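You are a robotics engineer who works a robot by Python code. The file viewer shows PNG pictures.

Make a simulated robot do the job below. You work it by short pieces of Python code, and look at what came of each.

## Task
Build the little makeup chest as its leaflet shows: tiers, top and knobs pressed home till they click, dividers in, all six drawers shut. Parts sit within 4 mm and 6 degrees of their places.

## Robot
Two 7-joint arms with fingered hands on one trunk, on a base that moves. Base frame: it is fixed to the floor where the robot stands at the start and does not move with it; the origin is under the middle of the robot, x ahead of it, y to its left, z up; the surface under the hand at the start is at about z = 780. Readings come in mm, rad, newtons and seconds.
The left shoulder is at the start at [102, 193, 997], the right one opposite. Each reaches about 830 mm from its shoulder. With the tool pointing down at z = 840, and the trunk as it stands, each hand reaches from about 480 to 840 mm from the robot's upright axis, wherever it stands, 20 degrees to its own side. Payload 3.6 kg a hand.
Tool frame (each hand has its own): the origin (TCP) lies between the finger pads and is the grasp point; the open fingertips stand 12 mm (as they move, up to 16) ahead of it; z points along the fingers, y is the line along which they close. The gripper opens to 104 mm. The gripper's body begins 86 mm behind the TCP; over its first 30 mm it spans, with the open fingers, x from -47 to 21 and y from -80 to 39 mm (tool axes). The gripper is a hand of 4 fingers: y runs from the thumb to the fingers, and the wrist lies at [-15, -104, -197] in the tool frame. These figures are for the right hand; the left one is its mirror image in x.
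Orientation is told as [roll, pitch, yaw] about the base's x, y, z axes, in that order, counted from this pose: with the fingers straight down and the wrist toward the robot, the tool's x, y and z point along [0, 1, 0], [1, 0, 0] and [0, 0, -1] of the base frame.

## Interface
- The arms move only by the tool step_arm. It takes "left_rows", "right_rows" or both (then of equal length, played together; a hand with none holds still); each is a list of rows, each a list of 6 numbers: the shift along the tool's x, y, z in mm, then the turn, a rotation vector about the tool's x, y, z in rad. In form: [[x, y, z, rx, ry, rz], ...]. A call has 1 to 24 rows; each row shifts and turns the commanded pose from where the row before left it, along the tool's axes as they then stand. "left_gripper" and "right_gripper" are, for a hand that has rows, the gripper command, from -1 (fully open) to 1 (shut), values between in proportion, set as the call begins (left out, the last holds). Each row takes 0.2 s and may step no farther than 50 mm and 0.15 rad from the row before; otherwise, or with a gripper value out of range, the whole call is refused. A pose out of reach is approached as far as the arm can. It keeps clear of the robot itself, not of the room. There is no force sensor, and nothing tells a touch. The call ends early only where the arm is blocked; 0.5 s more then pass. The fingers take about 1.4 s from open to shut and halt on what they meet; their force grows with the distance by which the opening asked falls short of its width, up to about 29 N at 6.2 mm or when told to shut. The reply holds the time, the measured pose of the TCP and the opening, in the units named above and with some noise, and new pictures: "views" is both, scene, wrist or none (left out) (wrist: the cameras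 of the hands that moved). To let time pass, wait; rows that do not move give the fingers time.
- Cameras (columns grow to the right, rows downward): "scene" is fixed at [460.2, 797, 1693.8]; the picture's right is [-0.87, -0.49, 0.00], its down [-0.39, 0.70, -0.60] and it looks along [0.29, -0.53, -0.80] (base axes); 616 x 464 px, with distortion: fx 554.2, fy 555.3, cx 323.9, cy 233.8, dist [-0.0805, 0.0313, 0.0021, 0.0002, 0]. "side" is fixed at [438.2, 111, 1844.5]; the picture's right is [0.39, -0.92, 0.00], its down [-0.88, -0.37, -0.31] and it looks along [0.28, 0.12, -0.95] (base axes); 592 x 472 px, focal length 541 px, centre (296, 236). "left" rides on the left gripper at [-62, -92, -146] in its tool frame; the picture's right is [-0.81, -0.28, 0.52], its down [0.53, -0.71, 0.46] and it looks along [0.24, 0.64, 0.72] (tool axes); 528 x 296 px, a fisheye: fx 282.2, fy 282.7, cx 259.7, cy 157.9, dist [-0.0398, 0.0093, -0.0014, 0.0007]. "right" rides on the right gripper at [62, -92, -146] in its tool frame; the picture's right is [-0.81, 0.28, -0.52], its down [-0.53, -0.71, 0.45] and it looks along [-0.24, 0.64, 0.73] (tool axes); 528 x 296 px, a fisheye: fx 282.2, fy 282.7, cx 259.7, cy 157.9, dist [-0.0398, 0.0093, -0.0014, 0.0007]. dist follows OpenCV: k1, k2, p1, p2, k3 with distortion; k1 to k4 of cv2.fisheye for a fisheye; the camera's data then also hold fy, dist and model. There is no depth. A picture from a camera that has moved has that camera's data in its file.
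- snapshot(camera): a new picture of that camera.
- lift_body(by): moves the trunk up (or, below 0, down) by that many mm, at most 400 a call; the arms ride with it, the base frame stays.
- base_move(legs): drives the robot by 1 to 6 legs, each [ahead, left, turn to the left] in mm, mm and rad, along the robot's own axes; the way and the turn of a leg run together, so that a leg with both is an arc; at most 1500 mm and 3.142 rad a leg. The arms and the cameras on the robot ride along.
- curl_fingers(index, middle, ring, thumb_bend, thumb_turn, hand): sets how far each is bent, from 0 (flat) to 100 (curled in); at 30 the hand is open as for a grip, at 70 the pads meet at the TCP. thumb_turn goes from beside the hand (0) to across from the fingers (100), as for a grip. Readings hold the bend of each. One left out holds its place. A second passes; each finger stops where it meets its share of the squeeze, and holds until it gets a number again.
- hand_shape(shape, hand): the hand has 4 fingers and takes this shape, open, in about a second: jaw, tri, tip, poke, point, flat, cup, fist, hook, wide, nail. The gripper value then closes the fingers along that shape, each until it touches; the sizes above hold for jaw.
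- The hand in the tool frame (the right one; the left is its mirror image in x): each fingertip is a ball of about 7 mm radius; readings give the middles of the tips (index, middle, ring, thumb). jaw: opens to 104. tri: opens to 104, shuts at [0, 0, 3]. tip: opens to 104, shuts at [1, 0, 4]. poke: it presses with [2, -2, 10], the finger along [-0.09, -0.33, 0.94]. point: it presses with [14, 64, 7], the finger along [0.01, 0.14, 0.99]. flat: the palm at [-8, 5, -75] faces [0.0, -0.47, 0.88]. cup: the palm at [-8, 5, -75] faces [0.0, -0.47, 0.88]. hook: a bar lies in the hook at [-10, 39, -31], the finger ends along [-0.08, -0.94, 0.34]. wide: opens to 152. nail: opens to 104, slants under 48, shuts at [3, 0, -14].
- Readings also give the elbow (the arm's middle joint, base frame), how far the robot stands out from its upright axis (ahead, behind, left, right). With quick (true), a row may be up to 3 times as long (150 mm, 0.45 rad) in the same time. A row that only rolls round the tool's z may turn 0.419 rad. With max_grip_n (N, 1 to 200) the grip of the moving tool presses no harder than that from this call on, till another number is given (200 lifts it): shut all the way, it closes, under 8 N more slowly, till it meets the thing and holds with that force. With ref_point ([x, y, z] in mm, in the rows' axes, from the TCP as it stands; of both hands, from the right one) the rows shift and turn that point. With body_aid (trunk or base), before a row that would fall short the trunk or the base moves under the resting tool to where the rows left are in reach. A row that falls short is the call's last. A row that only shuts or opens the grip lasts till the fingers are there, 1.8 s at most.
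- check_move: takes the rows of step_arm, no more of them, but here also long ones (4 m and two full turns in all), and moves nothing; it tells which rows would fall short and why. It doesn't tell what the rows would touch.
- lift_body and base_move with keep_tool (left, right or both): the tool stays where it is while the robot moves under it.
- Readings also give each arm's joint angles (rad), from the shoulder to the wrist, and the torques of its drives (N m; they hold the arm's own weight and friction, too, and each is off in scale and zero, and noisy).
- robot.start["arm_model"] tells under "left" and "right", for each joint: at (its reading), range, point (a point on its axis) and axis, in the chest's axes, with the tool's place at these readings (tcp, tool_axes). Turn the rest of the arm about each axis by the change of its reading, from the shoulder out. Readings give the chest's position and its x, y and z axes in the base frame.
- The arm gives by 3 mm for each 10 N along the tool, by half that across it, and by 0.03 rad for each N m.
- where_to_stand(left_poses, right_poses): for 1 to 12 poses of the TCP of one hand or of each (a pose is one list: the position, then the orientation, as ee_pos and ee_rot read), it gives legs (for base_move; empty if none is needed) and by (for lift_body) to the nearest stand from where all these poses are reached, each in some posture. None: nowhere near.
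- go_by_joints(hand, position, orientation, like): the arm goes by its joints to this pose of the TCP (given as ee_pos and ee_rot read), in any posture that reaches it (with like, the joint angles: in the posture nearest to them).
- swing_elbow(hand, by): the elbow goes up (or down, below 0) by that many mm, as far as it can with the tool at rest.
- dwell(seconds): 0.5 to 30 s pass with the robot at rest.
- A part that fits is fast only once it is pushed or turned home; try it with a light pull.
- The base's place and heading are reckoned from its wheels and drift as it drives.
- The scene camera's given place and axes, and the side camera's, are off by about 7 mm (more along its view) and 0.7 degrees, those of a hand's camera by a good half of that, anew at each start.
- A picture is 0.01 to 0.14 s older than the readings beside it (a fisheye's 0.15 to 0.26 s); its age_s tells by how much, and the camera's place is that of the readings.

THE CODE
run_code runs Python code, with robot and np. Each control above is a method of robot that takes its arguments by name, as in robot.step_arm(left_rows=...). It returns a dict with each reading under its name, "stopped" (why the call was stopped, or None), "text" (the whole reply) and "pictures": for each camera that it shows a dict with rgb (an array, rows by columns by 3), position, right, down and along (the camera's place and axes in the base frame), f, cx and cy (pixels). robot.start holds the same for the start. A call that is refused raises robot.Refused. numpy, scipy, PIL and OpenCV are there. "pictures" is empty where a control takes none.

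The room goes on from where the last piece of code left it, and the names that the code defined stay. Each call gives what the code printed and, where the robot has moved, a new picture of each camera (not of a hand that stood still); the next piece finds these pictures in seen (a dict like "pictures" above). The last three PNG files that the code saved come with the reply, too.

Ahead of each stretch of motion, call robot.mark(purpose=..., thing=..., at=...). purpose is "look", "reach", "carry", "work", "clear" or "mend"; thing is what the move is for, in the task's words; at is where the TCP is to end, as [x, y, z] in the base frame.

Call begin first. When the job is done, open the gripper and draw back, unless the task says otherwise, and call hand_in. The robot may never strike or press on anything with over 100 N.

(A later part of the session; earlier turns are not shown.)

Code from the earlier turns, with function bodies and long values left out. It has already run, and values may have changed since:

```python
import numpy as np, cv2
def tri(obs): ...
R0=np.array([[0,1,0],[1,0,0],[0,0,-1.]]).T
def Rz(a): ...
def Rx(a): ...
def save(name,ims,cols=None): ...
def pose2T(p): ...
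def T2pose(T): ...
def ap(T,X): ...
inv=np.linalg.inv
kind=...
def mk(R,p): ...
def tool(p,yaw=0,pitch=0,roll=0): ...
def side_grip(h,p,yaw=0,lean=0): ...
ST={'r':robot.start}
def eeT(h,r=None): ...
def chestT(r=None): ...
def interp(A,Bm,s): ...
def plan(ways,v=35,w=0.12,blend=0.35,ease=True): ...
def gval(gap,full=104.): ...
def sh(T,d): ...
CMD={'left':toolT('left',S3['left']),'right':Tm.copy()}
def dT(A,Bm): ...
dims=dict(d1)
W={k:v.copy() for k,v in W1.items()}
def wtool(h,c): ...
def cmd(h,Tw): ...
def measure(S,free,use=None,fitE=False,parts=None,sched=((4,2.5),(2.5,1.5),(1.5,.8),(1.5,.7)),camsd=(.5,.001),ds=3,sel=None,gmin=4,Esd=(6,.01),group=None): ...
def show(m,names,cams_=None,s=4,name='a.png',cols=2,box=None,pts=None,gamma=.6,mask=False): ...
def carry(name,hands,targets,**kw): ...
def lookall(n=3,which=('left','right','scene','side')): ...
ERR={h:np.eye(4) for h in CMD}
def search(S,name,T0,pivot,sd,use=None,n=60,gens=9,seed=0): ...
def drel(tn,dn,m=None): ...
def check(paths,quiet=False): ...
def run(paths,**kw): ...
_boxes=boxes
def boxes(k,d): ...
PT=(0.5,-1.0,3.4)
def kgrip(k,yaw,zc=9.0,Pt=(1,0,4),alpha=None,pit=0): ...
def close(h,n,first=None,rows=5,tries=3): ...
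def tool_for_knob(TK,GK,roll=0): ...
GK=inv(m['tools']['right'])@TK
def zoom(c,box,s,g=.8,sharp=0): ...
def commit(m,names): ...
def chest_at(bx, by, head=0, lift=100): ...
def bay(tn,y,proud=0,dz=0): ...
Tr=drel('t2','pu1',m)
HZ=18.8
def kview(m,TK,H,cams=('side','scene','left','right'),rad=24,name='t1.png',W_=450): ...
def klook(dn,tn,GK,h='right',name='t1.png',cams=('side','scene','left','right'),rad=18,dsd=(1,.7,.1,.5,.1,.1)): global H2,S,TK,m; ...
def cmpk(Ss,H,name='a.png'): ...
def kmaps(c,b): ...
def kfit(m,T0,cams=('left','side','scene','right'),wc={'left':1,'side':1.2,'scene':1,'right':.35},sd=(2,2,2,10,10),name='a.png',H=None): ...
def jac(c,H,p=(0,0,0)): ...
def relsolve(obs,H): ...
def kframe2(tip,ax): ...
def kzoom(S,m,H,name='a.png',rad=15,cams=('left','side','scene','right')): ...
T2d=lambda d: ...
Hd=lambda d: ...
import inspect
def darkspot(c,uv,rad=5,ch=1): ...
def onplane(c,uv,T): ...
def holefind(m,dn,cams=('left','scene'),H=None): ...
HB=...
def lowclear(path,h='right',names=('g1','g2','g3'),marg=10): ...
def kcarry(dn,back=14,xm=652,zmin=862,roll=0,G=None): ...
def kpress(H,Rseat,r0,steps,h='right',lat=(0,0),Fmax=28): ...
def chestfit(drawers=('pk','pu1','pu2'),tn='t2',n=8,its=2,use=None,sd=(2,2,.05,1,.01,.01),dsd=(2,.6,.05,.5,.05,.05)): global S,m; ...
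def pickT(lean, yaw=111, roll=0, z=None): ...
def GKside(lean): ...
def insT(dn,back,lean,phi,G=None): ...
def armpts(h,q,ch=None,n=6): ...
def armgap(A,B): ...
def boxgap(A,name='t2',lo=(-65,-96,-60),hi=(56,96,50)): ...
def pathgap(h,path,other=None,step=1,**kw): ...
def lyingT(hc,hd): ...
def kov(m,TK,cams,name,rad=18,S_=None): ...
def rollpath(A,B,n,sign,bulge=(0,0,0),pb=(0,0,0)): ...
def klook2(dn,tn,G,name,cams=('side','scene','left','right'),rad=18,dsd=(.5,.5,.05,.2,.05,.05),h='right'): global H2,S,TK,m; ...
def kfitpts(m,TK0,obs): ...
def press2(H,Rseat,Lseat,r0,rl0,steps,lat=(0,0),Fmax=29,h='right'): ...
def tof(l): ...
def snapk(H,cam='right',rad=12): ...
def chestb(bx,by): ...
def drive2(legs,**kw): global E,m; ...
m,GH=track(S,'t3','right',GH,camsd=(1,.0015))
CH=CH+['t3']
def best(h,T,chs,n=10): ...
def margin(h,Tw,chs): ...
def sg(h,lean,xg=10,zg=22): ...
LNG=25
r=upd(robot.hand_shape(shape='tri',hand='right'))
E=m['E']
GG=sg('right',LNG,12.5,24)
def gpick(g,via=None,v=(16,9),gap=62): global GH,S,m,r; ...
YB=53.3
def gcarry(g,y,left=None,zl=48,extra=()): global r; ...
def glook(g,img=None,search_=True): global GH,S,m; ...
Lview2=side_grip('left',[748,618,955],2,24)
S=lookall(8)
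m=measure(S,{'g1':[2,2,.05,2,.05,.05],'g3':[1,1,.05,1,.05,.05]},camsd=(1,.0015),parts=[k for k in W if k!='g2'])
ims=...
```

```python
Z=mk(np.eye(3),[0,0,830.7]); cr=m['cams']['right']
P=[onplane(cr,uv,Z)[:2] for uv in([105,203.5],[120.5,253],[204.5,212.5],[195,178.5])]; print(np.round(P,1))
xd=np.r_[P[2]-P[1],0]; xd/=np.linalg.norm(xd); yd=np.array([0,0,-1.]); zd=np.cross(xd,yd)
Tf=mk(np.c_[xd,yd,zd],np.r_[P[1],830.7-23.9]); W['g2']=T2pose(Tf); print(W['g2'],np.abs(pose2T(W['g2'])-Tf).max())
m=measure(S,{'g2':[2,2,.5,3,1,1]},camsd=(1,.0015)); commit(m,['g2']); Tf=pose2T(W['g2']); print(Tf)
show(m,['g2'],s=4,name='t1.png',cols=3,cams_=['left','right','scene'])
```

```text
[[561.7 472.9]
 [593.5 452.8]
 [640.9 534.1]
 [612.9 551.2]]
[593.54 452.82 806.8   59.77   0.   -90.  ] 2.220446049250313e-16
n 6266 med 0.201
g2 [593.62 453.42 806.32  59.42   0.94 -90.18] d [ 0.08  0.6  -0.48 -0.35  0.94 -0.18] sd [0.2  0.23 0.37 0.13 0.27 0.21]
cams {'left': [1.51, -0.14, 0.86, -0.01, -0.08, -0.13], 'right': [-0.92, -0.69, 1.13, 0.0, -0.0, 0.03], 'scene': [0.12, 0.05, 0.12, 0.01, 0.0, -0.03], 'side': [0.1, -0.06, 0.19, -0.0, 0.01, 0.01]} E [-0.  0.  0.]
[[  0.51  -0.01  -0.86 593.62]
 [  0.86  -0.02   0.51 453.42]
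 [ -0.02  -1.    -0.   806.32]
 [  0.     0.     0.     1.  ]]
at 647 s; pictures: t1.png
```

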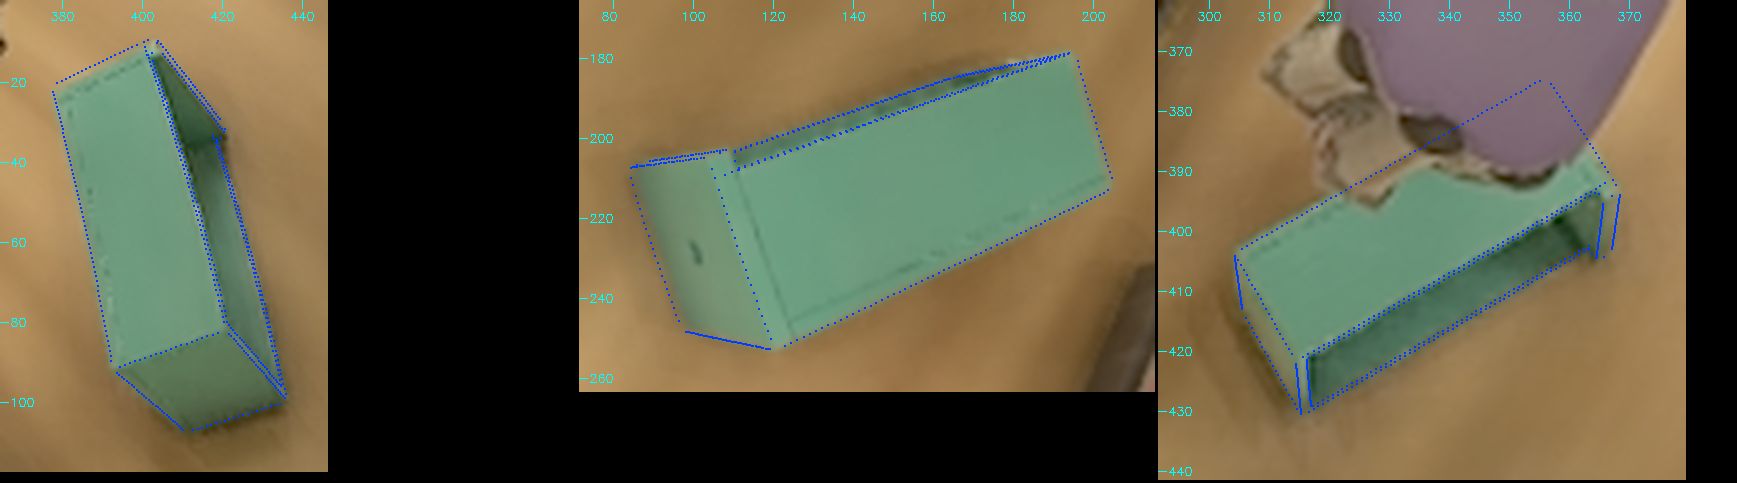

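```python
GDg=tool([48.3,0,24],0)
def chestl(bx,by,dl=0):
    c=chestb(bx,by)
    if dl: c=c@inv(chest_at(0,0,0,100))@chest_at(0,0,0,100+dl)
    return c
Tset=mk(Rz(np.radians(0)),[560,500,783.2])
GR=mk(Rx(np.radians(33)),[48.3,0,19])@mk(R0,[0,0,0]); print(GR[:3,2],(Tf@GR)[:3,2])
for st_ in((75,331,0),(75,331,100),(150,290,0),(150,290,100),(130,260,100),(180,260,100),(150,230,100)):
    chs=chestl(*st_); print('stand',st_,chs[:3,3].round())
    print('   left picks',[(g,margin('left',T@GDg,chs)) for g,T in(('set',Tset),('g1',pose2T(W['g1'])),('g3',pose2T(W['g3'])))])
    print('   left bays',[margin('left',bay('t3',y,27,50)@GDg,chs) for y in(-53,0,53)],[margin('left',bay('t3',y,27,1)@GDg,chs) for y in(-53,53)])
    print('   right: fallen',margin('right',Tf@GR,chs),'set',margin('right',Tset@GR,chs),'knob in',[margin('right',tool_for_knob(bay('t3',y)@mk(np.array([[0,0,-1.],[0,1,0],[1,0,0]]),[0,0,HZ]),GK),chs) for y in(-53,53)],'k3',margin('right',kgrip('k3',0,11.3,PT,pit=2),chs))
```

```text
[ 0.    0.54 -0.84] [ 0.72 -0.44 -0.54]
stand (75, 331, 0) [ 139.  332. 1108.]
   left picks [('set', (0.46, 4, [346, 758, 1011])), ('g1', (0.63, 3, [465, 573, 1106])), ('g3', None)]
   left bays [(0.58, 1, [441, 636, 1163]), (0.58, 6, [431, 674, 1097]), (0.64, 6, [409, 710, 1104])] [(0.68, 1, [446, 638, 1134]), (0.7, 6, [406, 712, 1076])]
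   right: fallen (0.27, 2, [425, 209, 954]) set (0.63, 2, [436, 99, 965]) knob in [(0.8, 4, [443, 18, 1068]), (0.59, 2, [466, 112, 1067])] k3 (0.54, 4, [366, -69, 996])
stand (75, 331, 100) [ 118.  332. 1206.]
   left picks [('set', (0.7, 4, [328, 736, 1067])), ('g1', (0.65, 6, [390, 573, 1021])), ('g3', None)]
   left bays [(0.79, 3, [433, 623, 1206]), (0.77, 3, [416, 663, 1208]), (0.82, 6, [393, 699, 1153])] [(0.79, 3, [433, 619, 1176]), (0.89, 6, [390, 694, 1127])]
   right: fallen (0.23, 2, [367, 221, 1002]) set (0.56, 2, [388, 120, 1013]) knob in [(0.81, 3, [424, 42, 1124]), (0.52, 2, [417, 132, 1060])] k3 None
stand (150, 290, 0) [ 214.  291. 1108.]
   left picks [('set', (0.18, 4, [350, 760, 1009])), ('g1', (0.34, 4, [531, 572, 1104])), ('g3', (0.35, 2, [537, 439, 1055]))]
   left bays [(0.54, 1, [479, 663, 1164]), (0.53, 1, [450, 699, 1158]), (0.59, 6, [427, 727, 1100])] [(0.65, 4, [483, 665, 1135]), (0.6, 4, [423, 730, 1076])]
   right: fallen (0.11, 2, [483, 217, 954]) set (0.52, 2, [519, 91, 976]) knob in [(0.56, 4, [506, 0, 985]), (0.5, 2, [541, 96, 1060])] k3 (1.05, 6, [334, -172, 978])
stand (150, 290, 100) [ 193.  291. 1206.]
   left picks [('set', (0.42, 4, [331, 740, 1062])), ('g1', (0.56, 4, [485, 582, 1082])), ('g3', (0.23, 2, [482, 403, 1065]))]
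   left bays [(0.75, 4, [473, 654, 1210]), (0.7, 4, [446, 690, 1211]), (0.69, 4, [416, 719, 1212])] [(0.78, 4, [474, 651, 1179]), (0.72, 4, [403, 711, 1101])]
   right: fallen (0.13, 2, [381, 211, 959]) set (0.5, 2, [448, 98, 993]) knob in [(0.76, 4, [464, 8, 1038]), (0.47, 2, [484, 105, 1045])] k3 (0.93, 4, [350, -131, 1036])
stand (130, 260, 100) [ 173.  261. 1206.]
   left picks [('set', (0.51, 4, [308, 717, 1073])), ('g1', (0.57, 4, [411, 580, 1015])), ('g3', (0.29, 2, [479, 390, 1094]))]
   left bays [(0.77, 3, [446, 634, 1211]), (0.76, 6, [415, 667, 1151]), (0.8, 4, [389, 694, 1164])] [(0.77, 3, [448, 630, 1182]), (0.84, 4, [388, 690, 1141])]
   right: fallen None set (0.39, 2, [432, 103, 1001]) knob in [(0.68, 2, [485, 11, 1111]), (0.36, 2, [466, 110, 1055])] k3 (0.93, 4, [345, -147, 1030])
stand (180, 260, 100) [ 223.  261. 1206.]
   left picks [('set', (0.34, 4, [332, 733, 1087])), ('g1', (0.42, 4, [513, 575, 1102])), ('g3', (0.42, 2, [518, 429, 1055]))]
   left bays [(0.6, 4, [478, 657, 1211]), (0.57, 4, [437, 685, 1120]), (0.58, 4, [407, 716, 1162])] [(0.63, 4, [463, 653, 1104]), (0.61, 4, [401, 709, 1111])]
   right: fallen (0.03, 2, [392, 209, 961]) set (0.41, 2, [472, 94, 987]) knob in [(0.72, 4, [530, -1, 1102]), (0.4, 2, [512, 99, 1044])] k3 (1.14, 5, [342, -182, 1038])
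stand (150, 230, 100) [ 193.  231. 1206.]
   left picks [('set', (0.47, 4, [348, 703, 1161])), ('g1', (0.46, 4, [397, 576, 997])), ('g3', (0.45, 2, [491, 411, 1059]))]
   left bays [(0.72, 4, [443, 632, 1211]), (0.72, 4, [410, 662, 1157]), (0.74, 4, [382, 684, 1169])] [(0.76, 4, [433, 628, 1118]), (0.77, 4, [376, 676, 1113])]
   right: fallen None set (0.3, 2, [446, 99, 1000]) knob in [(0.61, 2, [479, 3, 1040]), (0.28, 2, [482, 106, 1057])] k3 (1.16, 4, [339, -191, 1026])
at 647 s; pictures: none, as the robot has not moved
```

```python
import inspect
S=lookall(6)
print({k:np.round(v,1).tolist() for k,v in W.items()})
print(dims)
print('GR',np.round(GR,3)); print('Tf',np.round(Tf,3)); print('Tset',np.round(Tset,2)); print('GDg',np.round(GDg,3)); print(YB)
print('E',np.round(E,4)); print({h:np.round(ERR[h],3) for h in ERR})
print(ST['r']['text'])
m=measure(S,{'g2':[1.5,1.5,.3,2,.5,.5],'g1':[1.5,1.5,.1,1.5,.05,.05],'g3':[1.5,1.5,.1,1.5,.05,.05]})
for g in ['g1','g2','g3']: print(g,np.round(m['W'][g],1))
show(m,['g1','g2','g3','t3'],s=2,name='t1.png',cols=2)
```

```text
{'base': [758.4, 463.5, 798.8, 4.6, 0.0, 0.0], 't1': [758.4, 463.5, 798.8, 4.3, 0.0, 0.0], 't3': [758.9, 463.5, 886.0, 4.4, 0.0, 0.0], 'top': [1036.0, 170.2, 785.0, -1.0, 0.0, 0.0], 'pk': [707.5, 459.1, 802.9, 4.4, 0.1, 0.0], 'pu1': [712.4, 419.8, 846.3, 4.4, 0.0, 0.0], 'pu2': [704.1, 497.9, 846.3, 4.4, -0.0, -0.0], 'g1': [546.6, 282.4, 785.0, -5.0, -0.0, 0.0], 'g2': [593.6, 453.4, 806.3, 59.4, 0.9, -90.2], 'g3': [642.5, 122.9, 785.1, -89.2, -0.0, 0.0], 'dv1': [752.2, 486.9, 805.9, 5.5, 0.5, -0.1], 'dv2': [757.2, 434.4, 805.9, 5.5, 0.5, -0.1], 'hold': [721.1, -38.0, 792.3, -1.8, 0.0, 0.0], 't2': [758.8, 463.5, 842.2, 4.4, 0.0, 0.0]}
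{'bD': np.float64(111.42951356268905), 'bW': np.float64(191.02395266947167), 'bH': 16.3, 'tH': 43.6, 'tW': np.float64(180.27140405136524), 'tD': np.float64(100.34703086652274), 'ts': np.float64(12.00487715844113), 'tf': 3.0, 'tb': np.float64(3.445712030272362), 'tp': np.float64(26.452551716421095), 'oH': np.float64(12.588134625707958), 'rT': np.float64(5.211338046599122), 'rH': np.float64(23.922353498745426), 'pkW': np.float64(154.07755245149173), 'pkF': np.float64(153.6069138418742), 'puW': np.float64(74.49286741704897), 'puF': np.float64(73.79137371525877), 'grW': np.float64(48.14657947994951), 'grF': np.float64(47.65863088681319), 'dL': np.float64(96.64866246381408), 'dH': np.float64(33.12988058924198), 'dHf': np.float64(37.04720847368489), 'dt': np.float64(3.1009531896995752), 'dtf': np.float64(5.14008702447647), 'dfl': np.float64(3.0), 'vL': np.float64(85.52262707969345), 'vT': 3.4, 'vH': np.float64(27.45507218599182), 'hD': np.float64(140.2601665493371), 'hW': np.float64(120.20016852830659), 'hH': np.float64(8.111261290550164), 'zt': np.float64(784.8791650323043), 'zt2': np.float64(785.0304913514594), 'ry': 26.0, 'rg': 5.8, 'rw': 2.4, 'rd': 3.8, 'rh': 29.5}
GR [[ 0.    1.    0.   48.3 ]
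 [ 0.84  0.    0.55  0.  ]
 [ 0.55  0.   -0.84 19.  ]
 [ 0.    0.    0.    1.  ]]
Tf [[  0.51  -0.01  -0.86 593.62]
 [  0.86  -0.02   0.51 453.42]
 [ -0.02  -1.    -0.   806.33]
 [  0.     0.     0.     1.  ]]
Tset [[  1.    0.    0.  560. ]
 [  0.    1.    0.  500. ]
 [  0.    0.    1.  783.2]
 [  0.    0.    0.    1. ]]
GDg [[ 0.   1.   0.  48.3]
 [ 1.   0.   0.   0. ]
 [ 0.   0.  -1.  24. ]
 [ 0.   0.   0.   1. ]]
53.3
E [[ 1.    0.01  0.   -2.42]
 [-0.01  1.    0.    1.87]
 [ 0.    0.    1.    0.  ]
 [ 0.    0.    0.    1.  ]]
{'left': array([[ 1.  , -0.  ,  0.01,  0.36],
       [ 0.  ,  1.  , -0.  , -0.69],
       [-0.01,  0.  ,  1.  ,  2.08],
       [ 0.  ,  0.  ,  0.  ,  1.  ]]), 'right': array([[ 1.  , -0.  ,  0.  ,  0.29],
       [ 0.  ,  1.  , -0.  , -0.48],
       [-0.  ,  0.  ,  1.  ,  0.09],
       [ 0.  ,  0.  ,  0.  ,  1.  ]])}
t: 647.5
left_ee_pos: [745.5, 619.4, 955.0]
left_ee_rot: [0.415, 0.002, -1.532]
left_finger_gap: 30.0
left_shape: jaw
left_bend: [59.0, 59.0, 58.0, 59.0, 100.0]
left_fingertips: [[-5.9, 22.7, 3.6], [9.9, 21.4, 4.3], [27.5, 23.4, 1.4], [-0.3, -23.2, 3.2]]
left_joint angles: [1.864, 0.681, -0.698, 0.953, 1.56, -1.511, -1.524]
left_joint torques: [14.69, 2.98, 4.62, 3.01, 0.57, 0.49, 0.02]
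left_elbow: [403.8, 709.1, 1046.9]
right_ee_pos: [611.6, 509.0, 917.8]
right_ee_rot: [-0.437, 0.002, 1.657]
right_finger_gap: 0.0
right_shape: tri
right_bend: [70.0, 71.0, 95.0, 70.0, 100.0]
right_fingertips: [[8.5, 2.5, 3.4], [-9.5, 4.3, 4.3], [-25.5, -6.6, -55.6], [0.1, -5.5, 3.1]]
right_joint angles: [2.26, 0.152, -1.695, 1.541, 1.443, -0.738, -0.305]
right_joint torques: [16.09, 1.38, 8.51, -0.2, -0.2, 0.66, 0.04]
right_elbow: [464.6, 121.6, 1129.9]
left joints allow a turn about the tool's z of: [0.524, -2.793]
right joints allow a turn about the tool's z of: [2.443, -1.222]
trunk travel left (down, up): [-328.0, 209.0]
robot x, y, heading: [74.1, 331.2, 0.006]
stands out: [712.0, 279.0, 475.0, 271.0]
chest position: [138.1, 331.9, 1108.0]
chest axes: [[0.8399, 0.0052, -0.5427], [-0.0062, 1.0, 0.0], [0.5427, 0.0033, 0.8399]]
n 6268 med 0.205
g2 [593.59 453.34 806.17  59.43   0.98 -90.13] d [-0.03 -0.08 -0.15  0.01  0.04  0.05] sd [0.18 0.21 0.26 0.13 0.22 0.2 ]
g1 [546.4  282.59 785.06  -5.11  -0.01   0.  ] d [-0.18  0.19  0.01 -0.14 -0.    0.  ] sd [0.26 0.95 0.1  0.66 0.05 0.05]
g3 [642.43 123.01 785.08 -89.14   0.     0.  ] d [-0.08  0.06 -0.    0.06  0.    0.  ] sd [0.35 0.26 0.1  0.32 0.05 0.05]
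cams {'left': [1.16, -0.06, 0.7, 0.0, -0.04, -0.1], 'right': [-0.75, -0.65, 0.53, 0.03, -0.03, 0.03], 'scene': [0.12, 0.06, 0.1, 0.01, 0.0, -0.03], 'side': [0.09, -0.05, 0.19, -0.0, 0.01, 0.01]} E [-0.  0.  0.]
g1 [546.4 282.6 785.1  -5.1  -0.    0. ]
g2 [593.6 453.3 806.2  59.4   1.  -90.1]
g3 [642.4 123.  785.1 -89.1   0.    0. ]
at 647 s; pictures: t1.png
```

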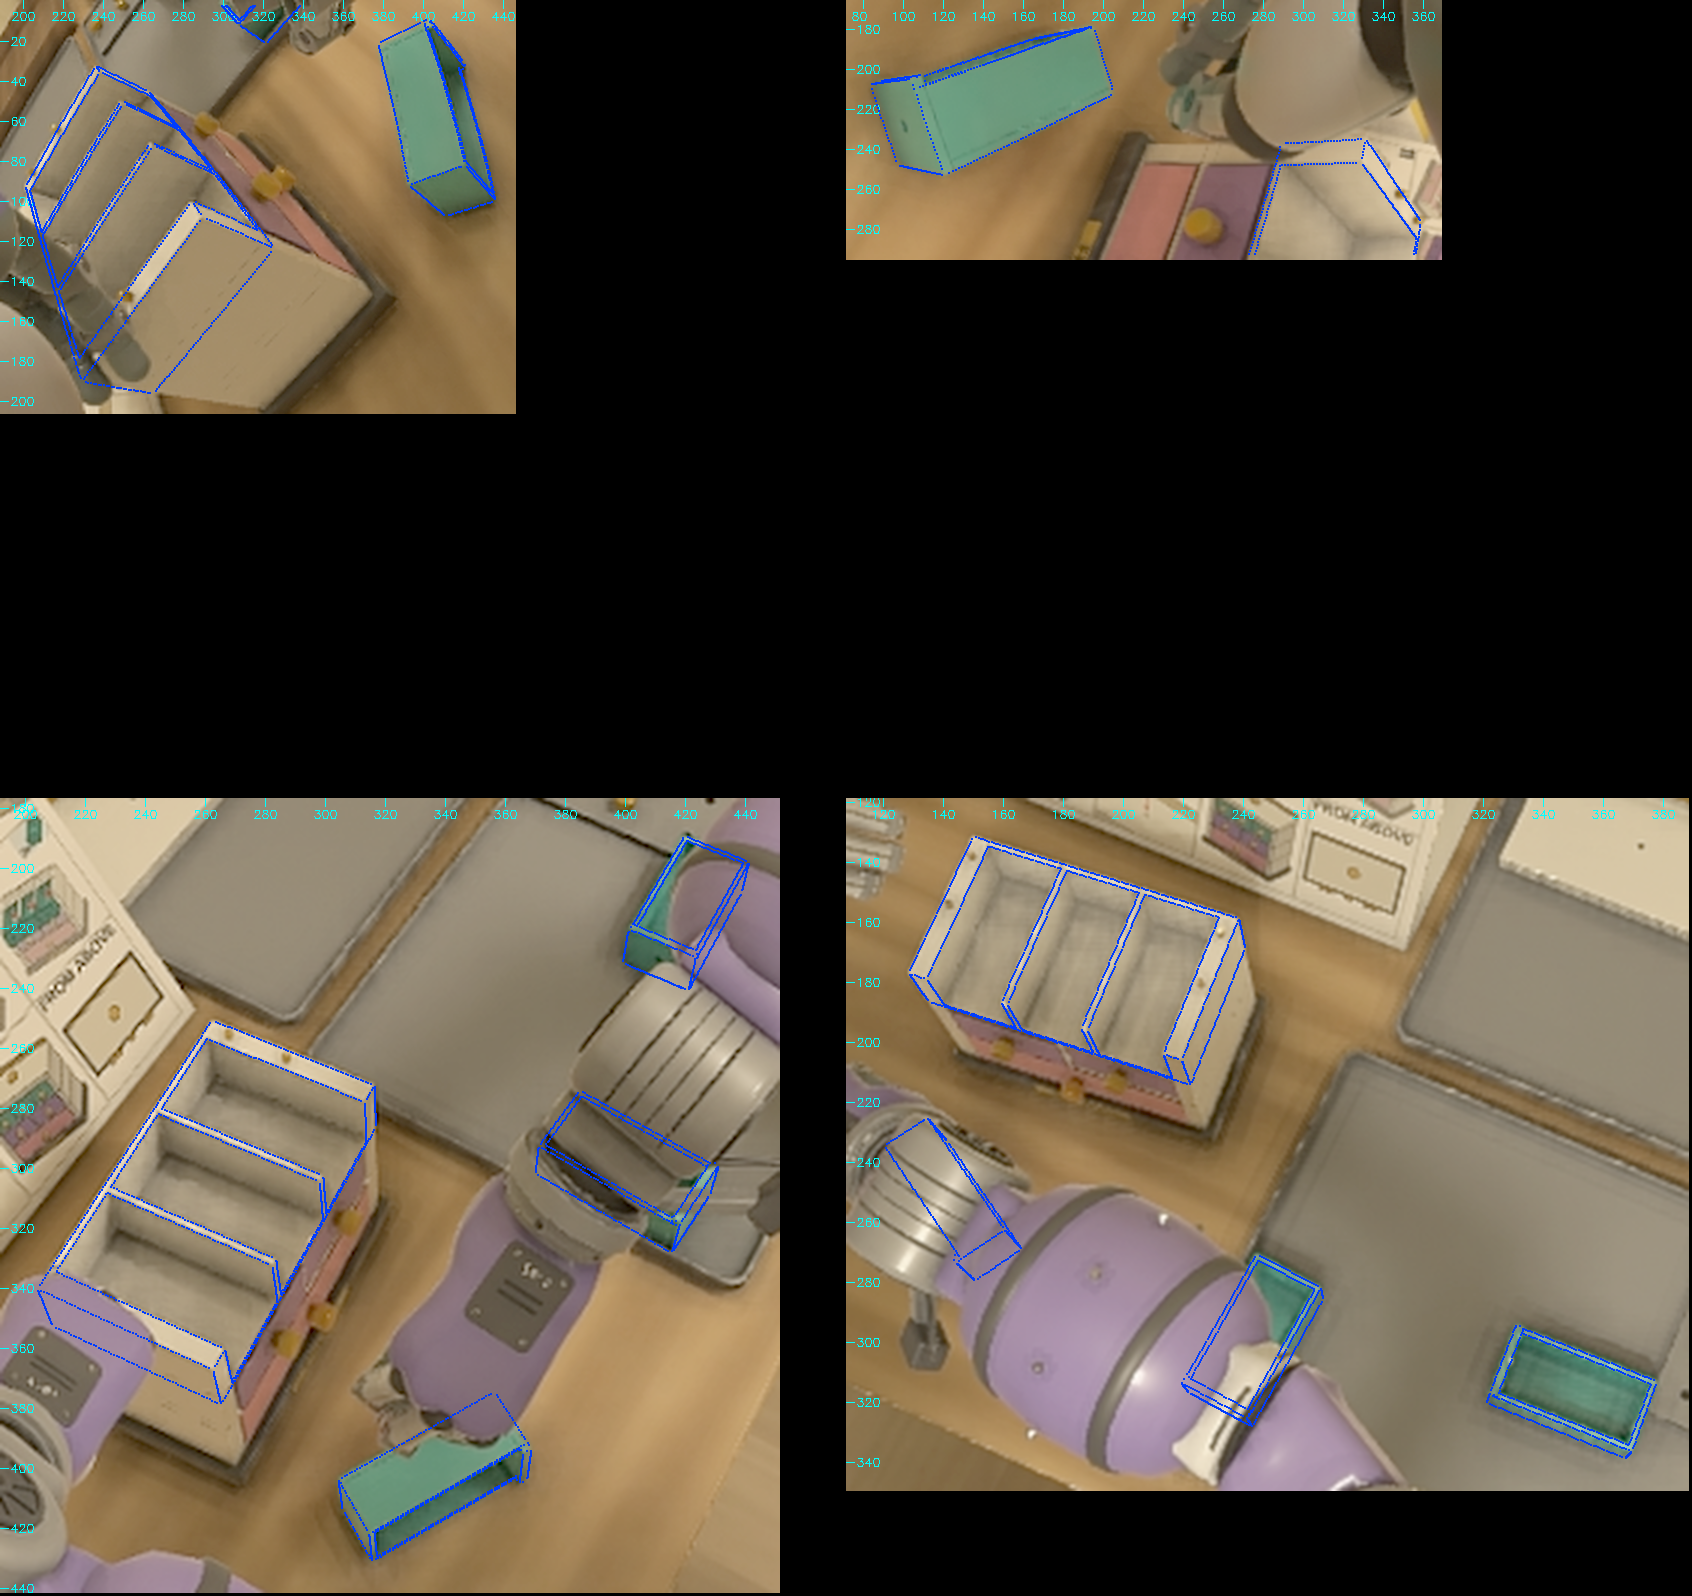

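```python
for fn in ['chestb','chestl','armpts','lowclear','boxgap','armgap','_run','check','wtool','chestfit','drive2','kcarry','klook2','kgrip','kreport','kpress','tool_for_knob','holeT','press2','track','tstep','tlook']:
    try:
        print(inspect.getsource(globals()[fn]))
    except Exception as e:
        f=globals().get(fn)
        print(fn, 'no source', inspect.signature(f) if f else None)
ch=chestT()
for nm,T in [('g1',pose2T(W['g1'])),('g3',pose2T(W['g3']))]+[('bay%d'%i,bay('t3',y,27,20)) for i,y in enumerate((YB,0,-YB))]:
    print(nm,'L',margin('left',T@GDg,ch),'R',margin('right',T@GDg,ch))
```

```text
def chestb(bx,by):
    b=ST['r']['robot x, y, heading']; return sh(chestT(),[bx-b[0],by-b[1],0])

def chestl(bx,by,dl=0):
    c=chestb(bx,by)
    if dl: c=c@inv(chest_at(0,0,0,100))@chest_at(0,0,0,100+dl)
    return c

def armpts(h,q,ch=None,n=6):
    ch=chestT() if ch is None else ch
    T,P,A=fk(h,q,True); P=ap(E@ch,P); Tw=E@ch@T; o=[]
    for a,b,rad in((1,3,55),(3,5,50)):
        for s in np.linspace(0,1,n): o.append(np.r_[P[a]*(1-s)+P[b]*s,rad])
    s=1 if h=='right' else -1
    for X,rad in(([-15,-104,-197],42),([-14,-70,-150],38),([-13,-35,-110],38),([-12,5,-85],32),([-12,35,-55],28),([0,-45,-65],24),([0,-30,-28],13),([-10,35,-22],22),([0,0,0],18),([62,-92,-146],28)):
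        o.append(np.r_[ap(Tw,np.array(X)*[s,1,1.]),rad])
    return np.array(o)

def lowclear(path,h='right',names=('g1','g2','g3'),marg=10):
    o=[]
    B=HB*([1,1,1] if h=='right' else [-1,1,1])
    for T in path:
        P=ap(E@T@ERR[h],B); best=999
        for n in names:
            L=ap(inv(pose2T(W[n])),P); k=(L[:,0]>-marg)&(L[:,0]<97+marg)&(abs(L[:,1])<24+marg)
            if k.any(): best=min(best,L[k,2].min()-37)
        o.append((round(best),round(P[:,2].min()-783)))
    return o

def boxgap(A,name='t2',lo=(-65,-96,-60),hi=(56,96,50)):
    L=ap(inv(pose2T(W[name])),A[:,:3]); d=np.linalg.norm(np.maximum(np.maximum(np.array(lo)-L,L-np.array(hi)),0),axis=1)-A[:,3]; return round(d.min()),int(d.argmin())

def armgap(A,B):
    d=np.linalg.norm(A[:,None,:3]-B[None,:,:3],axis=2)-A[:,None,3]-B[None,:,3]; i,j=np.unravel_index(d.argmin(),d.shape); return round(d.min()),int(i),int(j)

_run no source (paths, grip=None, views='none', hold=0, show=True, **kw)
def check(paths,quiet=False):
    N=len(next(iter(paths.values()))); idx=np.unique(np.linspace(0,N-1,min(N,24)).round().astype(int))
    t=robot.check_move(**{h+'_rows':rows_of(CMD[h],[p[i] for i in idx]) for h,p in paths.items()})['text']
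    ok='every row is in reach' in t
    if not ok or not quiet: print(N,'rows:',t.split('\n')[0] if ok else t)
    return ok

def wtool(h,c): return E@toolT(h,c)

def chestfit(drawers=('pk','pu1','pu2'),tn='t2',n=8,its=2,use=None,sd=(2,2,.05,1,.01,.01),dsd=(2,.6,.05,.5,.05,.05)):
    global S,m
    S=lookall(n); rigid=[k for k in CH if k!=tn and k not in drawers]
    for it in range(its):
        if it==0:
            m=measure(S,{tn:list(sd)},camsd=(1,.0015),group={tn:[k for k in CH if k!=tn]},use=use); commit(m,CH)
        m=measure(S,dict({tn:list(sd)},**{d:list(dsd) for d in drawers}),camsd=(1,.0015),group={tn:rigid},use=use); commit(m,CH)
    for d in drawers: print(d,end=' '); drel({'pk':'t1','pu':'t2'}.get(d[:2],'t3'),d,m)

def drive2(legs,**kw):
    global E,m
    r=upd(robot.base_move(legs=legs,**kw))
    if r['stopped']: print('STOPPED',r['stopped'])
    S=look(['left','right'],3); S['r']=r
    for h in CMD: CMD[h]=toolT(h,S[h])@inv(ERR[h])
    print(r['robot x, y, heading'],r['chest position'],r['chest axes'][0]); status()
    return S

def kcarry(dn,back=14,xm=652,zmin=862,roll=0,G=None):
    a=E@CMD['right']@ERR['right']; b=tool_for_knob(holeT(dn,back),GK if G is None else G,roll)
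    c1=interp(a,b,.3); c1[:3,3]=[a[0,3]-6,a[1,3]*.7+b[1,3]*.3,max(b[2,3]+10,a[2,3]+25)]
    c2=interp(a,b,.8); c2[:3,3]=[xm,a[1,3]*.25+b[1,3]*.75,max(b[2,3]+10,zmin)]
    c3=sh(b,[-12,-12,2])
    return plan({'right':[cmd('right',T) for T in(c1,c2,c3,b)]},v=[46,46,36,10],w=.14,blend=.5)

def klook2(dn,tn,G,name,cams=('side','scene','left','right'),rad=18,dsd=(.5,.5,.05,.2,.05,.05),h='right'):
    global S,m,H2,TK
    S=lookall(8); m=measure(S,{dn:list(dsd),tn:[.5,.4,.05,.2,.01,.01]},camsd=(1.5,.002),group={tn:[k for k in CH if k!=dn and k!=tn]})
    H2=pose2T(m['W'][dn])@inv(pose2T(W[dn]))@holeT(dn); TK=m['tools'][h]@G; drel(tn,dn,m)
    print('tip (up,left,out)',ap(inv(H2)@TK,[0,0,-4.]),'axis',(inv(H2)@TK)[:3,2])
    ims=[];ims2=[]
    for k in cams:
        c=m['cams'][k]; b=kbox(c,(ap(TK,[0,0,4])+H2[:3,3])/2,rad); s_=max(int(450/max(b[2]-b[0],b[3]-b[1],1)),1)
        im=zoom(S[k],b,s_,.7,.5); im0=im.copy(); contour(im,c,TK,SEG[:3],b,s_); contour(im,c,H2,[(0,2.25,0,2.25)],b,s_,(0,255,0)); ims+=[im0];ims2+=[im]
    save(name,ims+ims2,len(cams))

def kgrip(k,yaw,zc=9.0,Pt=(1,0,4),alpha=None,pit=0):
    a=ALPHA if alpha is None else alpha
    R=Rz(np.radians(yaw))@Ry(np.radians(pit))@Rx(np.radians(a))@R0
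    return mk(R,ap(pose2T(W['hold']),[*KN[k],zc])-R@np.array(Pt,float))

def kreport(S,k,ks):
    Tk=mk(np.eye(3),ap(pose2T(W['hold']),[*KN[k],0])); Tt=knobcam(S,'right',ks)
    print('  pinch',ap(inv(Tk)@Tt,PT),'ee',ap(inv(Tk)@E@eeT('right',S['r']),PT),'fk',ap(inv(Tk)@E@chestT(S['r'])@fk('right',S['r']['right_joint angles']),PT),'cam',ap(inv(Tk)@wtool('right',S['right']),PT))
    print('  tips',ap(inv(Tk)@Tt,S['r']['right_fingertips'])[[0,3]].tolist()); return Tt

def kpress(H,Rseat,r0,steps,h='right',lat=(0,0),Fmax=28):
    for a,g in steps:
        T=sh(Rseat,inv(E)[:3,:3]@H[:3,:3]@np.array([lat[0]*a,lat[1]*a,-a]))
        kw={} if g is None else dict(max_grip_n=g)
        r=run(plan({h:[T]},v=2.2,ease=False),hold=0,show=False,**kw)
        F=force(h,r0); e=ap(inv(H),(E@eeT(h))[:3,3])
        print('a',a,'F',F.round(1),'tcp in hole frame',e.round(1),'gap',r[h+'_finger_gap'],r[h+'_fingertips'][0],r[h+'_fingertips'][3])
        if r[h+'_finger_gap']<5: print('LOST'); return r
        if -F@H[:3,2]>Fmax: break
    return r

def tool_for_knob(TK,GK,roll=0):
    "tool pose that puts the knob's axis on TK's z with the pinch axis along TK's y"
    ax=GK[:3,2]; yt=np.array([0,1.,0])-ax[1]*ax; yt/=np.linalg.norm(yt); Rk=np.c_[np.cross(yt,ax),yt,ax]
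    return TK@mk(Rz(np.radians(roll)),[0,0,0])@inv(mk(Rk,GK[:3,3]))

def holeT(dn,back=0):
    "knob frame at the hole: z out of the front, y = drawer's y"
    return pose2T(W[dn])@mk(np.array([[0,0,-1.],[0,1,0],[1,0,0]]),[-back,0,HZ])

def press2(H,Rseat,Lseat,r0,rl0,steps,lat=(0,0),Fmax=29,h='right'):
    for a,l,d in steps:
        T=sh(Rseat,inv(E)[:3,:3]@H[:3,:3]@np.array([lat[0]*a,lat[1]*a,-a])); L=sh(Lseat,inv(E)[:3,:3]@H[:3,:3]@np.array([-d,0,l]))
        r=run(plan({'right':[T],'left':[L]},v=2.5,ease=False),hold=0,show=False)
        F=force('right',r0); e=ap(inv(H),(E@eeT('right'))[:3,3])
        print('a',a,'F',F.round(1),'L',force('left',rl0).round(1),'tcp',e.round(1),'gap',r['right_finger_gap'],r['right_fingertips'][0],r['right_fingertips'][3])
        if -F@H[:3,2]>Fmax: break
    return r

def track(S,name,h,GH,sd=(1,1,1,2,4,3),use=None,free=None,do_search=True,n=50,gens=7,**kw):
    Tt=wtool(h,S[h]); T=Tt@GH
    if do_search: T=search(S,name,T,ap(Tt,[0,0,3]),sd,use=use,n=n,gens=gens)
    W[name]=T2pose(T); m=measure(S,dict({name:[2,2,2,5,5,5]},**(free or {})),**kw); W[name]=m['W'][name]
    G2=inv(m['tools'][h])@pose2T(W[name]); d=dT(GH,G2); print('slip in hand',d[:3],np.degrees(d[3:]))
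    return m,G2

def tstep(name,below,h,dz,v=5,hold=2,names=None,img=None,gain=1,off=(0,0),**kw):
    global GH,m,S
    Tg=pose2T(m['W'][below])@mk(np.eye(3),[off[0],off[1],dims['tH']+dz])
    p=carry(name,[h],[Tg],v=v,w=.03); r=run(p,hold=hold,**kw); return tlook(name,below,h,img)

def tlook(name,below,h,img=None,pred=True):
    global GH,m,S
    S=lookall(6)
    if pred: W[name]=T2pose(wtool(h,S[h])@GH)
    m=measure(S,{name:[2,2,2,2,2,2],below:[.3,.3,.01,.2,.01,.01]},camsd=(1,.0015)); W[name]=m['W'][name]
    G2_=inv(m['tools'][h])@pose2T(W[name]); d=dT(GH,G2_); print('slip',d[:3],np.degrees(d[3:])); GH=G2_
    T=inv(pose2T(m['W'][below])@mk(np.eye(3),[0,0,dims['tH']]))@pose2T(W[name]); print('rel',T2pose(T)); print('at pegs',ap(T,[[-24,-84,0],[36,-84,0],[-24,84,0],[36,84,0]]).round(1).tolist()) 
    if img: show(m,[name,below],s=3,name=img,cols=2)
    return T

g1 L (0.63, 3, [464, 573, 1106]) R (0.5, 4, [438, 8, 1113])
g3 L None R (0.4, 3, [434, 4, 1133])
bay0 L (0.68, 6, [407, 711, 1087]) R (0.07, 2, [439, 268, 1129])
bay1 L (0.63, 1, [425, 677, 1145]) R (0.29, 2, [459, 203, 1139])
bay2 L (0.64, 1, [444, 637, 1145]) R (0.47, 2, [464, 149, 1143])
at 647 s; pictures: none, as the robot has not moved
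```

```python
commit(m,['g1','g2','g3']); Tf=pose2T(W['g2'])
Tgrip=Tf@GR
a=E@CMD['right']@ERR['right']
pre=sh(Tgrip@mk(np.eye(3),[0,0,-38]),[0,0,8])
print(np.degrees(np.linalg.norm(dT(a,pre)[3:])), pre[:3,3].round(), Tgrip[:3,3].round())
mid=interp(a,pre,.6); mid[:3,3]=[570,522,880]
p=plan({'right':[cmd('right',T) for T in (mid,pre,Tgrip@mk(np.eye(3),[0,0,-10]))]},v=[30,24,10],w=.12,blend=.45)
check(p); pathgap('right',p['right'],step=2,name='t3',lo=(-68,-96,-100))
B=HB.copy()
for T in p['right']:
    P=ap(E@T@ERR['right'],B); L=ap(inv(Tf),P); d=np.linalg.norm(np.maximum(np.maximum(np.array([0,-24,0])-L,L-np.array([96.6,24,37])),0),axis=1)
    print(round(d.min(),1),round(P[:,2].min()-783),end=' | ')
print(HB.shape, HB.min(0),HB.max(0))
```

```text
46.882352515537875 [574. 521. 834.] [602. 505. 805.]
12 rows: every row is in reach
0 [609.0, 508.0, 912.0] chest (56, 19) arm (100, 16, 16) table 111 q [2.3, 0.1, -1.7, 1.6, 1.3, -0.7, -0.1]
2 [589.0, 515.0, 896.0] chest (73, 19) arm (125, 16, 16) table 95 q [2.3, 0.1, -1.8, 1.7, 0.9, -0.9, 0.4]
4 [574.0, 521.0, 877.0] chest (86, 19) arm (103, 11, 3) table 76 q [2.3, -0.1, -1.9, 1.8, 0.6, -1.2, 0.6]
6 [574.0, 522.0, 848.0] chest (83, 19) arm (80, 11, 3) table 47 q [2.2, -0.2, -2.0, 1.7, 0.5, -1.4, 0.8]
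8 [581.0, 518.0, 827.0] chest (74, 19) arm (90, 11, 3) table 26 q [2.1, -0.3, -2.0, 1.6, 0.4, -1.5, 0.8]
10 [592.0, 511.0, 814.0] chest (63, 19) arm (107, 11, 3) table 13 q [2.1, -0.3, -2.1, 1.6, 0.4, -1.4, 0.8]
11 [595.0, 509.0, 811.0] chest (60, 19) arm (111, 11, 3) table 10 q [2.1, -0.3, -2.1, 1.5, 0.4, -1.4, 0.8]
68.5 114 | 59.8 106 | 51.9 97 | 44.4 89 | 34.6 78 | 22.8 65 | 11.0 50 | 7.0 38 | 0.0 30 | 0.0 23 | 0.0 17 | 0.0 14 | (41, 3) [ -55. -144. -197.] [62. 55. 11.]
at 647 s; pictures: scene, side
```

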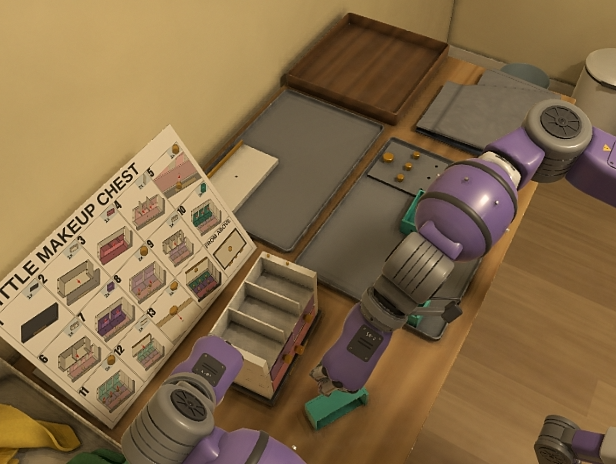

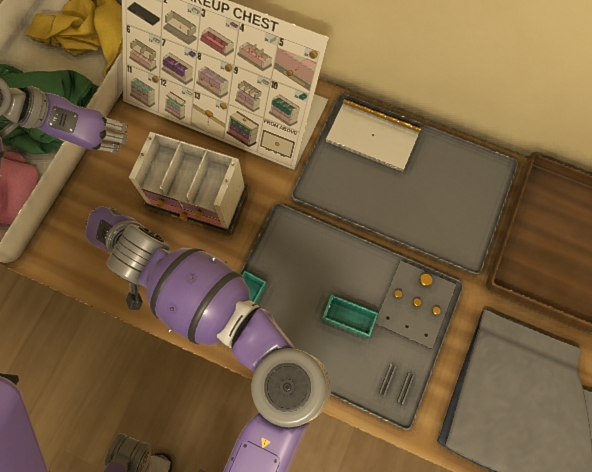

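```python
robot.mark(purpose='mend',thing='fallen green drawer',at=Tgrip[:3,3].round().tolist())
pre2=sh(Tgrip@mk(np.eye(3),[0,0,-40]),[0,0,4])
p=plan({'right':[cmd('right',T) for T in (mid,pre2)]},v=[24,18],w=.1,blend=.45)
r=run(p,grip={'right':-1},max_grip_n=200,hold=2)
S=lookall(6); m=measure(S,{'g2':[1.,1.,.2,1,.3,.3]},camsd=(1.5,.002)); commit(m,['g2']); Tf=pose2T(W['g2'])
Tr=inv(Tf)@m['tools']['right']; print(np.round(Tr,2)); print('tips',ap(Tr,r['right_fingertips']).round(1).tolist()); print(r['right_fingertips'],r['right_finger_gap'])
print('ee',np.round(inv(Tf)@E@eeT('right'),2))
show(m,['g2'],s=3,name='t2.png',cols=2)
```

```text
t650.0 right pos [571.6 526.7 831.4] err [-0.92  2.62  0.1 ] [-0.06  0.05  0.06] gap 103.9 q [1.92, -0.23, -1.85, 1.59, 0.24, -1.58, 0.6] elb [444.3, 241.7, 1023.7]
Traceback (most recent call last):
  File "code272", line 6, in <module>
    S=lookall(6); m=measure(S,{'g2':[1.,1.,.2,1,.3,.3]},camsd=(1.5,.002)); commit(m,['g2']); Tf=pose2T(W['g2'])
                    ~~~~~~~^^^^^^^^^^^^^^^^^^^^^^^^^^^^^^^^^^^^^^^^^^^^^^
  File "code9", line 132, in scene_of
    def scene_of(W,dims): return {k:(pose2T(W[k]),boxes(kind[k],dims)) for k in W}
                                                  ~~~~~^^^^^^^^^^^^^^
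  File "code59", line 5, in boxes
    b=_boxes(k,d)
TypeError: 'numpy.ndarray' object is not callable
at 650 s; pictures: scene, right, side
```

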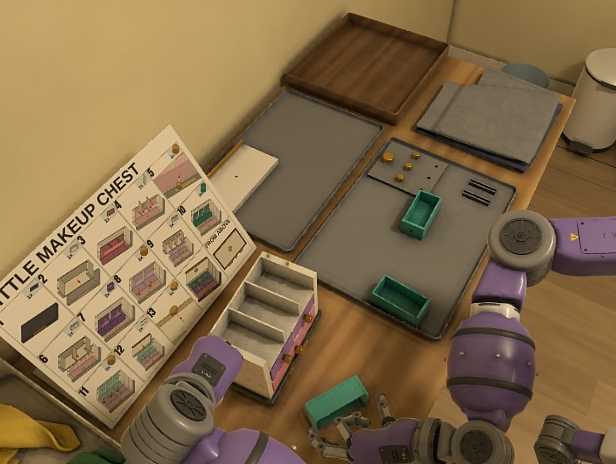

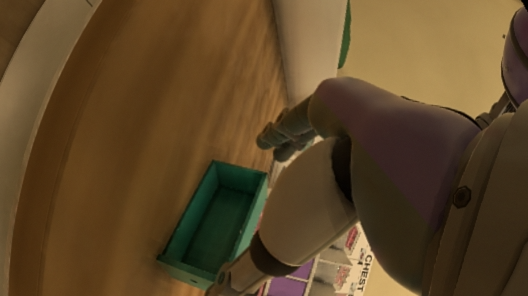

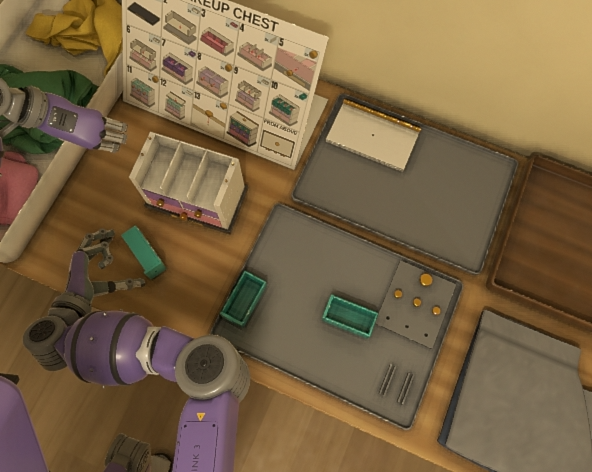

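```python
import dis
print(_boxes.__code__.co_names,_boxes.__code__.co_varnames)
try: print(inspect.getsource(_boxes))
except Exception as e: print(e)
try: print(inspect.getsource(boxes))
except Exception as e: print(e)
import gc,types
c=[f for f in gc.get_objects() if isinstance(f,types.FunctionType) and f.__name__ in('B','<lambda>') and f.__globals__ is globals()]
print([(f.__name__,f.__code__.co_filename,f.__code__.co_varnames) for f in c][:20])
```

```text
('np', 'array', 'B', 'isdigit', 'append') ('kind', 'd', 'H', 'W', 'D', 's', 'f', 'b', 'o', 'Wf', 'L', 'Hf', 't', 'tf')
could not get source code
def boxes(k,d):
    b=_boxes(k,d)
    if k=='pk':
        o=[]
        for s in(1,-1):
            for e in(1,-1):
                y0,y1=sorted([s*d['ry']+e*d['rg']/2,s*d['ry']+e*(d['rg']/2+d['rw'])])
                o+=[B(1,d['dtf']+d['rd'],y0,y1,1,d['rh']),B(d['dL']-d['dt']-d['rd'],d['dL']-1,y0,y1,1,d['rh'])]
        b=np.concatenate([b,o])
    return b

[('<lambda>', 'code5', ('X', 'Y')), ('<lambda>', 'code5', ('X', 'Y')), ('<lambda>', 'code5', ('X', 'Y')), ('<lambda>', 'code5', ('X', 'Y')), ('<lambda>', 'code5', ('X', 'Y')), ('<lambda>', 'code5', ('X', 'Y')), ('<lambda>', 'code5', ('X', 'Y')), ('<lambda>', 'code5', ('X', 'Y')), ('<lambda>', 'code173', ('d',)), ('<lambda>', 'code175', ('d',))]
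at 650 s; pictures: none, as the robot has not moved
```

```python
import linecache
def B(x0,x1,y0,y1,z0,z1): return np.array([[x0,y0,z0],[x1,y1,z1]],float)
r=ST['r']
S=lookall(6); m=measure(S,{'g2':[1.,1.,.2,1,.3,.3]},camsd=(1.5,.002)); commit(m,['g2']); Tf=pose2T(W['g2'])
Tr=inv(Tf)@m['tools']['right']; print(np.round(Tr,2)); print('tips',ap(Tr,r['right_fingertips']).round(1).tolist()); print(r['right_fingertips'],r['right_finger_gap'])
print('ee',np.round(inv(Tf)@E@eeT('right'),2)); print('cmd',np.round(inv(Tf)@E@CMD['right']@ERR['right'],2))
show(m,['g2'],s=3,name='t2.png',cols=2)
```

```text
n 7635 med 0.194
g2 [594.04 453.16 805.99  59.42   0.82 -90.45] d [ 0.46 -0.18 -0.18 -0.01 -0.17 -0.32] sd [0.19 0.19 0.18 0.15 0.17 0.18]
cams {'left': [1.66, -0.39, 1.07, -0.0, -0.14, -0.09], 'right': [-0.39, 1.2, -0.19, -0.01, -0.03, -0.07], 'scene': [0.13, 0.07, 0.06, 0.01, 0.01, -0.02], 'side': [0.12, -0.06, 0.02, -0.0, -0.0, 0.02]} E [-0. -0.  0.]
[[ -0.01   1.    -0.    47.25]
 [  0.83   0.01   0.55 -27.7 ]
 [  0.55   0.    -0.83  55.03]
 [  0.     0.     0.     1.  ]]
tips [[106.5, -19.4, 57.3], [105.8, -32.7, 46.8], [41.0, -79.6, 87.4], [-11.5, -26.4, 53.8]]
[[7.9, 59.3, 2.5], [-9.0, 58.5, 4.0], [-25.5, -6.6, -55.6], [0.7, -58.7, 1.9]] 103.9
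ee [[ -0.     1.    -0.    50.5 ]
 [  0.84   0.     0.55 -26.56]
 [  0.55   0.    -0.84  54.91]
 [  0.     0.     0.     1.  ]]
cmd [[ -0.     1.    -0.    48.22]
 [  0.84   0.     0.55 -26.12]
 [  0.55   0.    -0.84  52.89]
 [  0.     0.     0.     1.  ]]
at 650 s; pictures: t2.png
```

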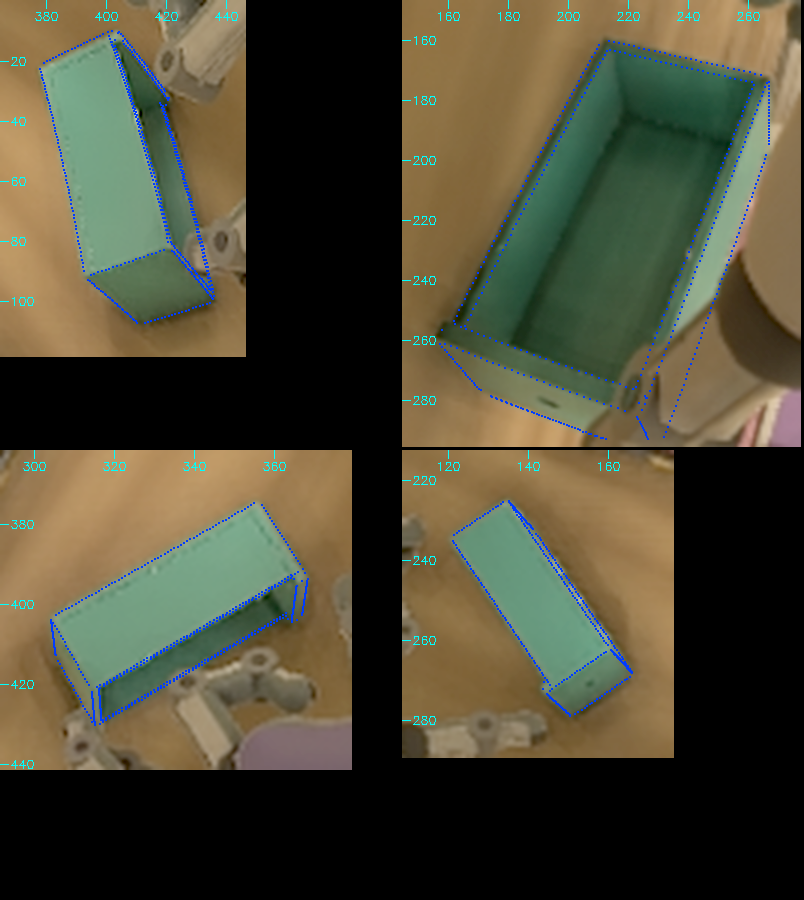

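```python
Tgrip=Tf@mk(np.eye(3),[0.3,0,-1])@GR
r=run(plan({'right':[cmd('right',Tgrip)]},v=10,w=.1),hold=2)
S=lookall(5); m=measure(S,{'g2':[1.,1.,.2,1,.3,.3]},camsd=(1.5,.002)); commit(m,['g2']); Tf2=pose2T(W['g2'])
Tr=inv(Tf2)@m['tools']['right']; print(np.round(Tr,2)); print('tips',ap(Tr,r['right_fingertips']).round(1).tolist())
print('moved',dT(Tf,Tf2))
if np.abs(dT(Tf,Tf2)[:3]).max()<2.5:
    r=close('right',14,rows=5)
    S=lookall(5); m=measure(S,{'g2':[1.5,1.5,.3,2,.5,.5]},camsd=(1.5,.002)); commit(m,['g2']); GH=inv(m['tools']['right'])@pose2T(W['g2']); print(np.round(inv(GH),2)); print(ap(inv(GH),r['right_fingertips']).round(1).tolist())
show(m,['g2'],s=3,name='t1.png',cols=2)
```

```text
t651.7 right pos [601.5 506.3 806.4] err [-1.35 -0.13  0.95] [0.28 0.16 0.07] gap 103.9 q [1.73, -0.13, -1.73, 1.54, 0.04, -1.49, 0.44] elb [437.1, 208.1, 972.0]
n 7068 med 0.187
g2 [596.62 451.63 805.91  58.26   0.99 -90.53] d [ 2.57 -1.52 -0.08 -1.16  0.18 -0.08] sd [0.39 0.3  0.19 0.34 0.23 0.27]
cams {'left': [0.66, -0.43, 2.16, 0.06, -0.13, -0.13], 'right': [0.68, -0.94, 0.27, 0.02, 0.01, -0.01], 'scene': [0.15, 0.08, -0.01, 0.01, 0.0, -0.03], 'side': [0.09, -0.06, 0.06, -0.0, -0.0, 0.02]} E [ 0. -0.  0.]
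[[-0.01  1.    0.02 48.56]
 [ 0.84 -0.01  0.55 -2.92]
 [ 0.55  0.02 -0.84 23.08]
 [ 0.    0.    0.    1.  ]]
tips [[107.8, 4.7, 26.6], [107.2, -8.6, 16.1], [41.0, -54.7, 55.4], [-10.1, -1.0, 20.6]]
moved [ 0.    0.1  -2.99 -0.    0.02  0.  ]
at 652 s; pictures: scene, right, side, t1.png
```

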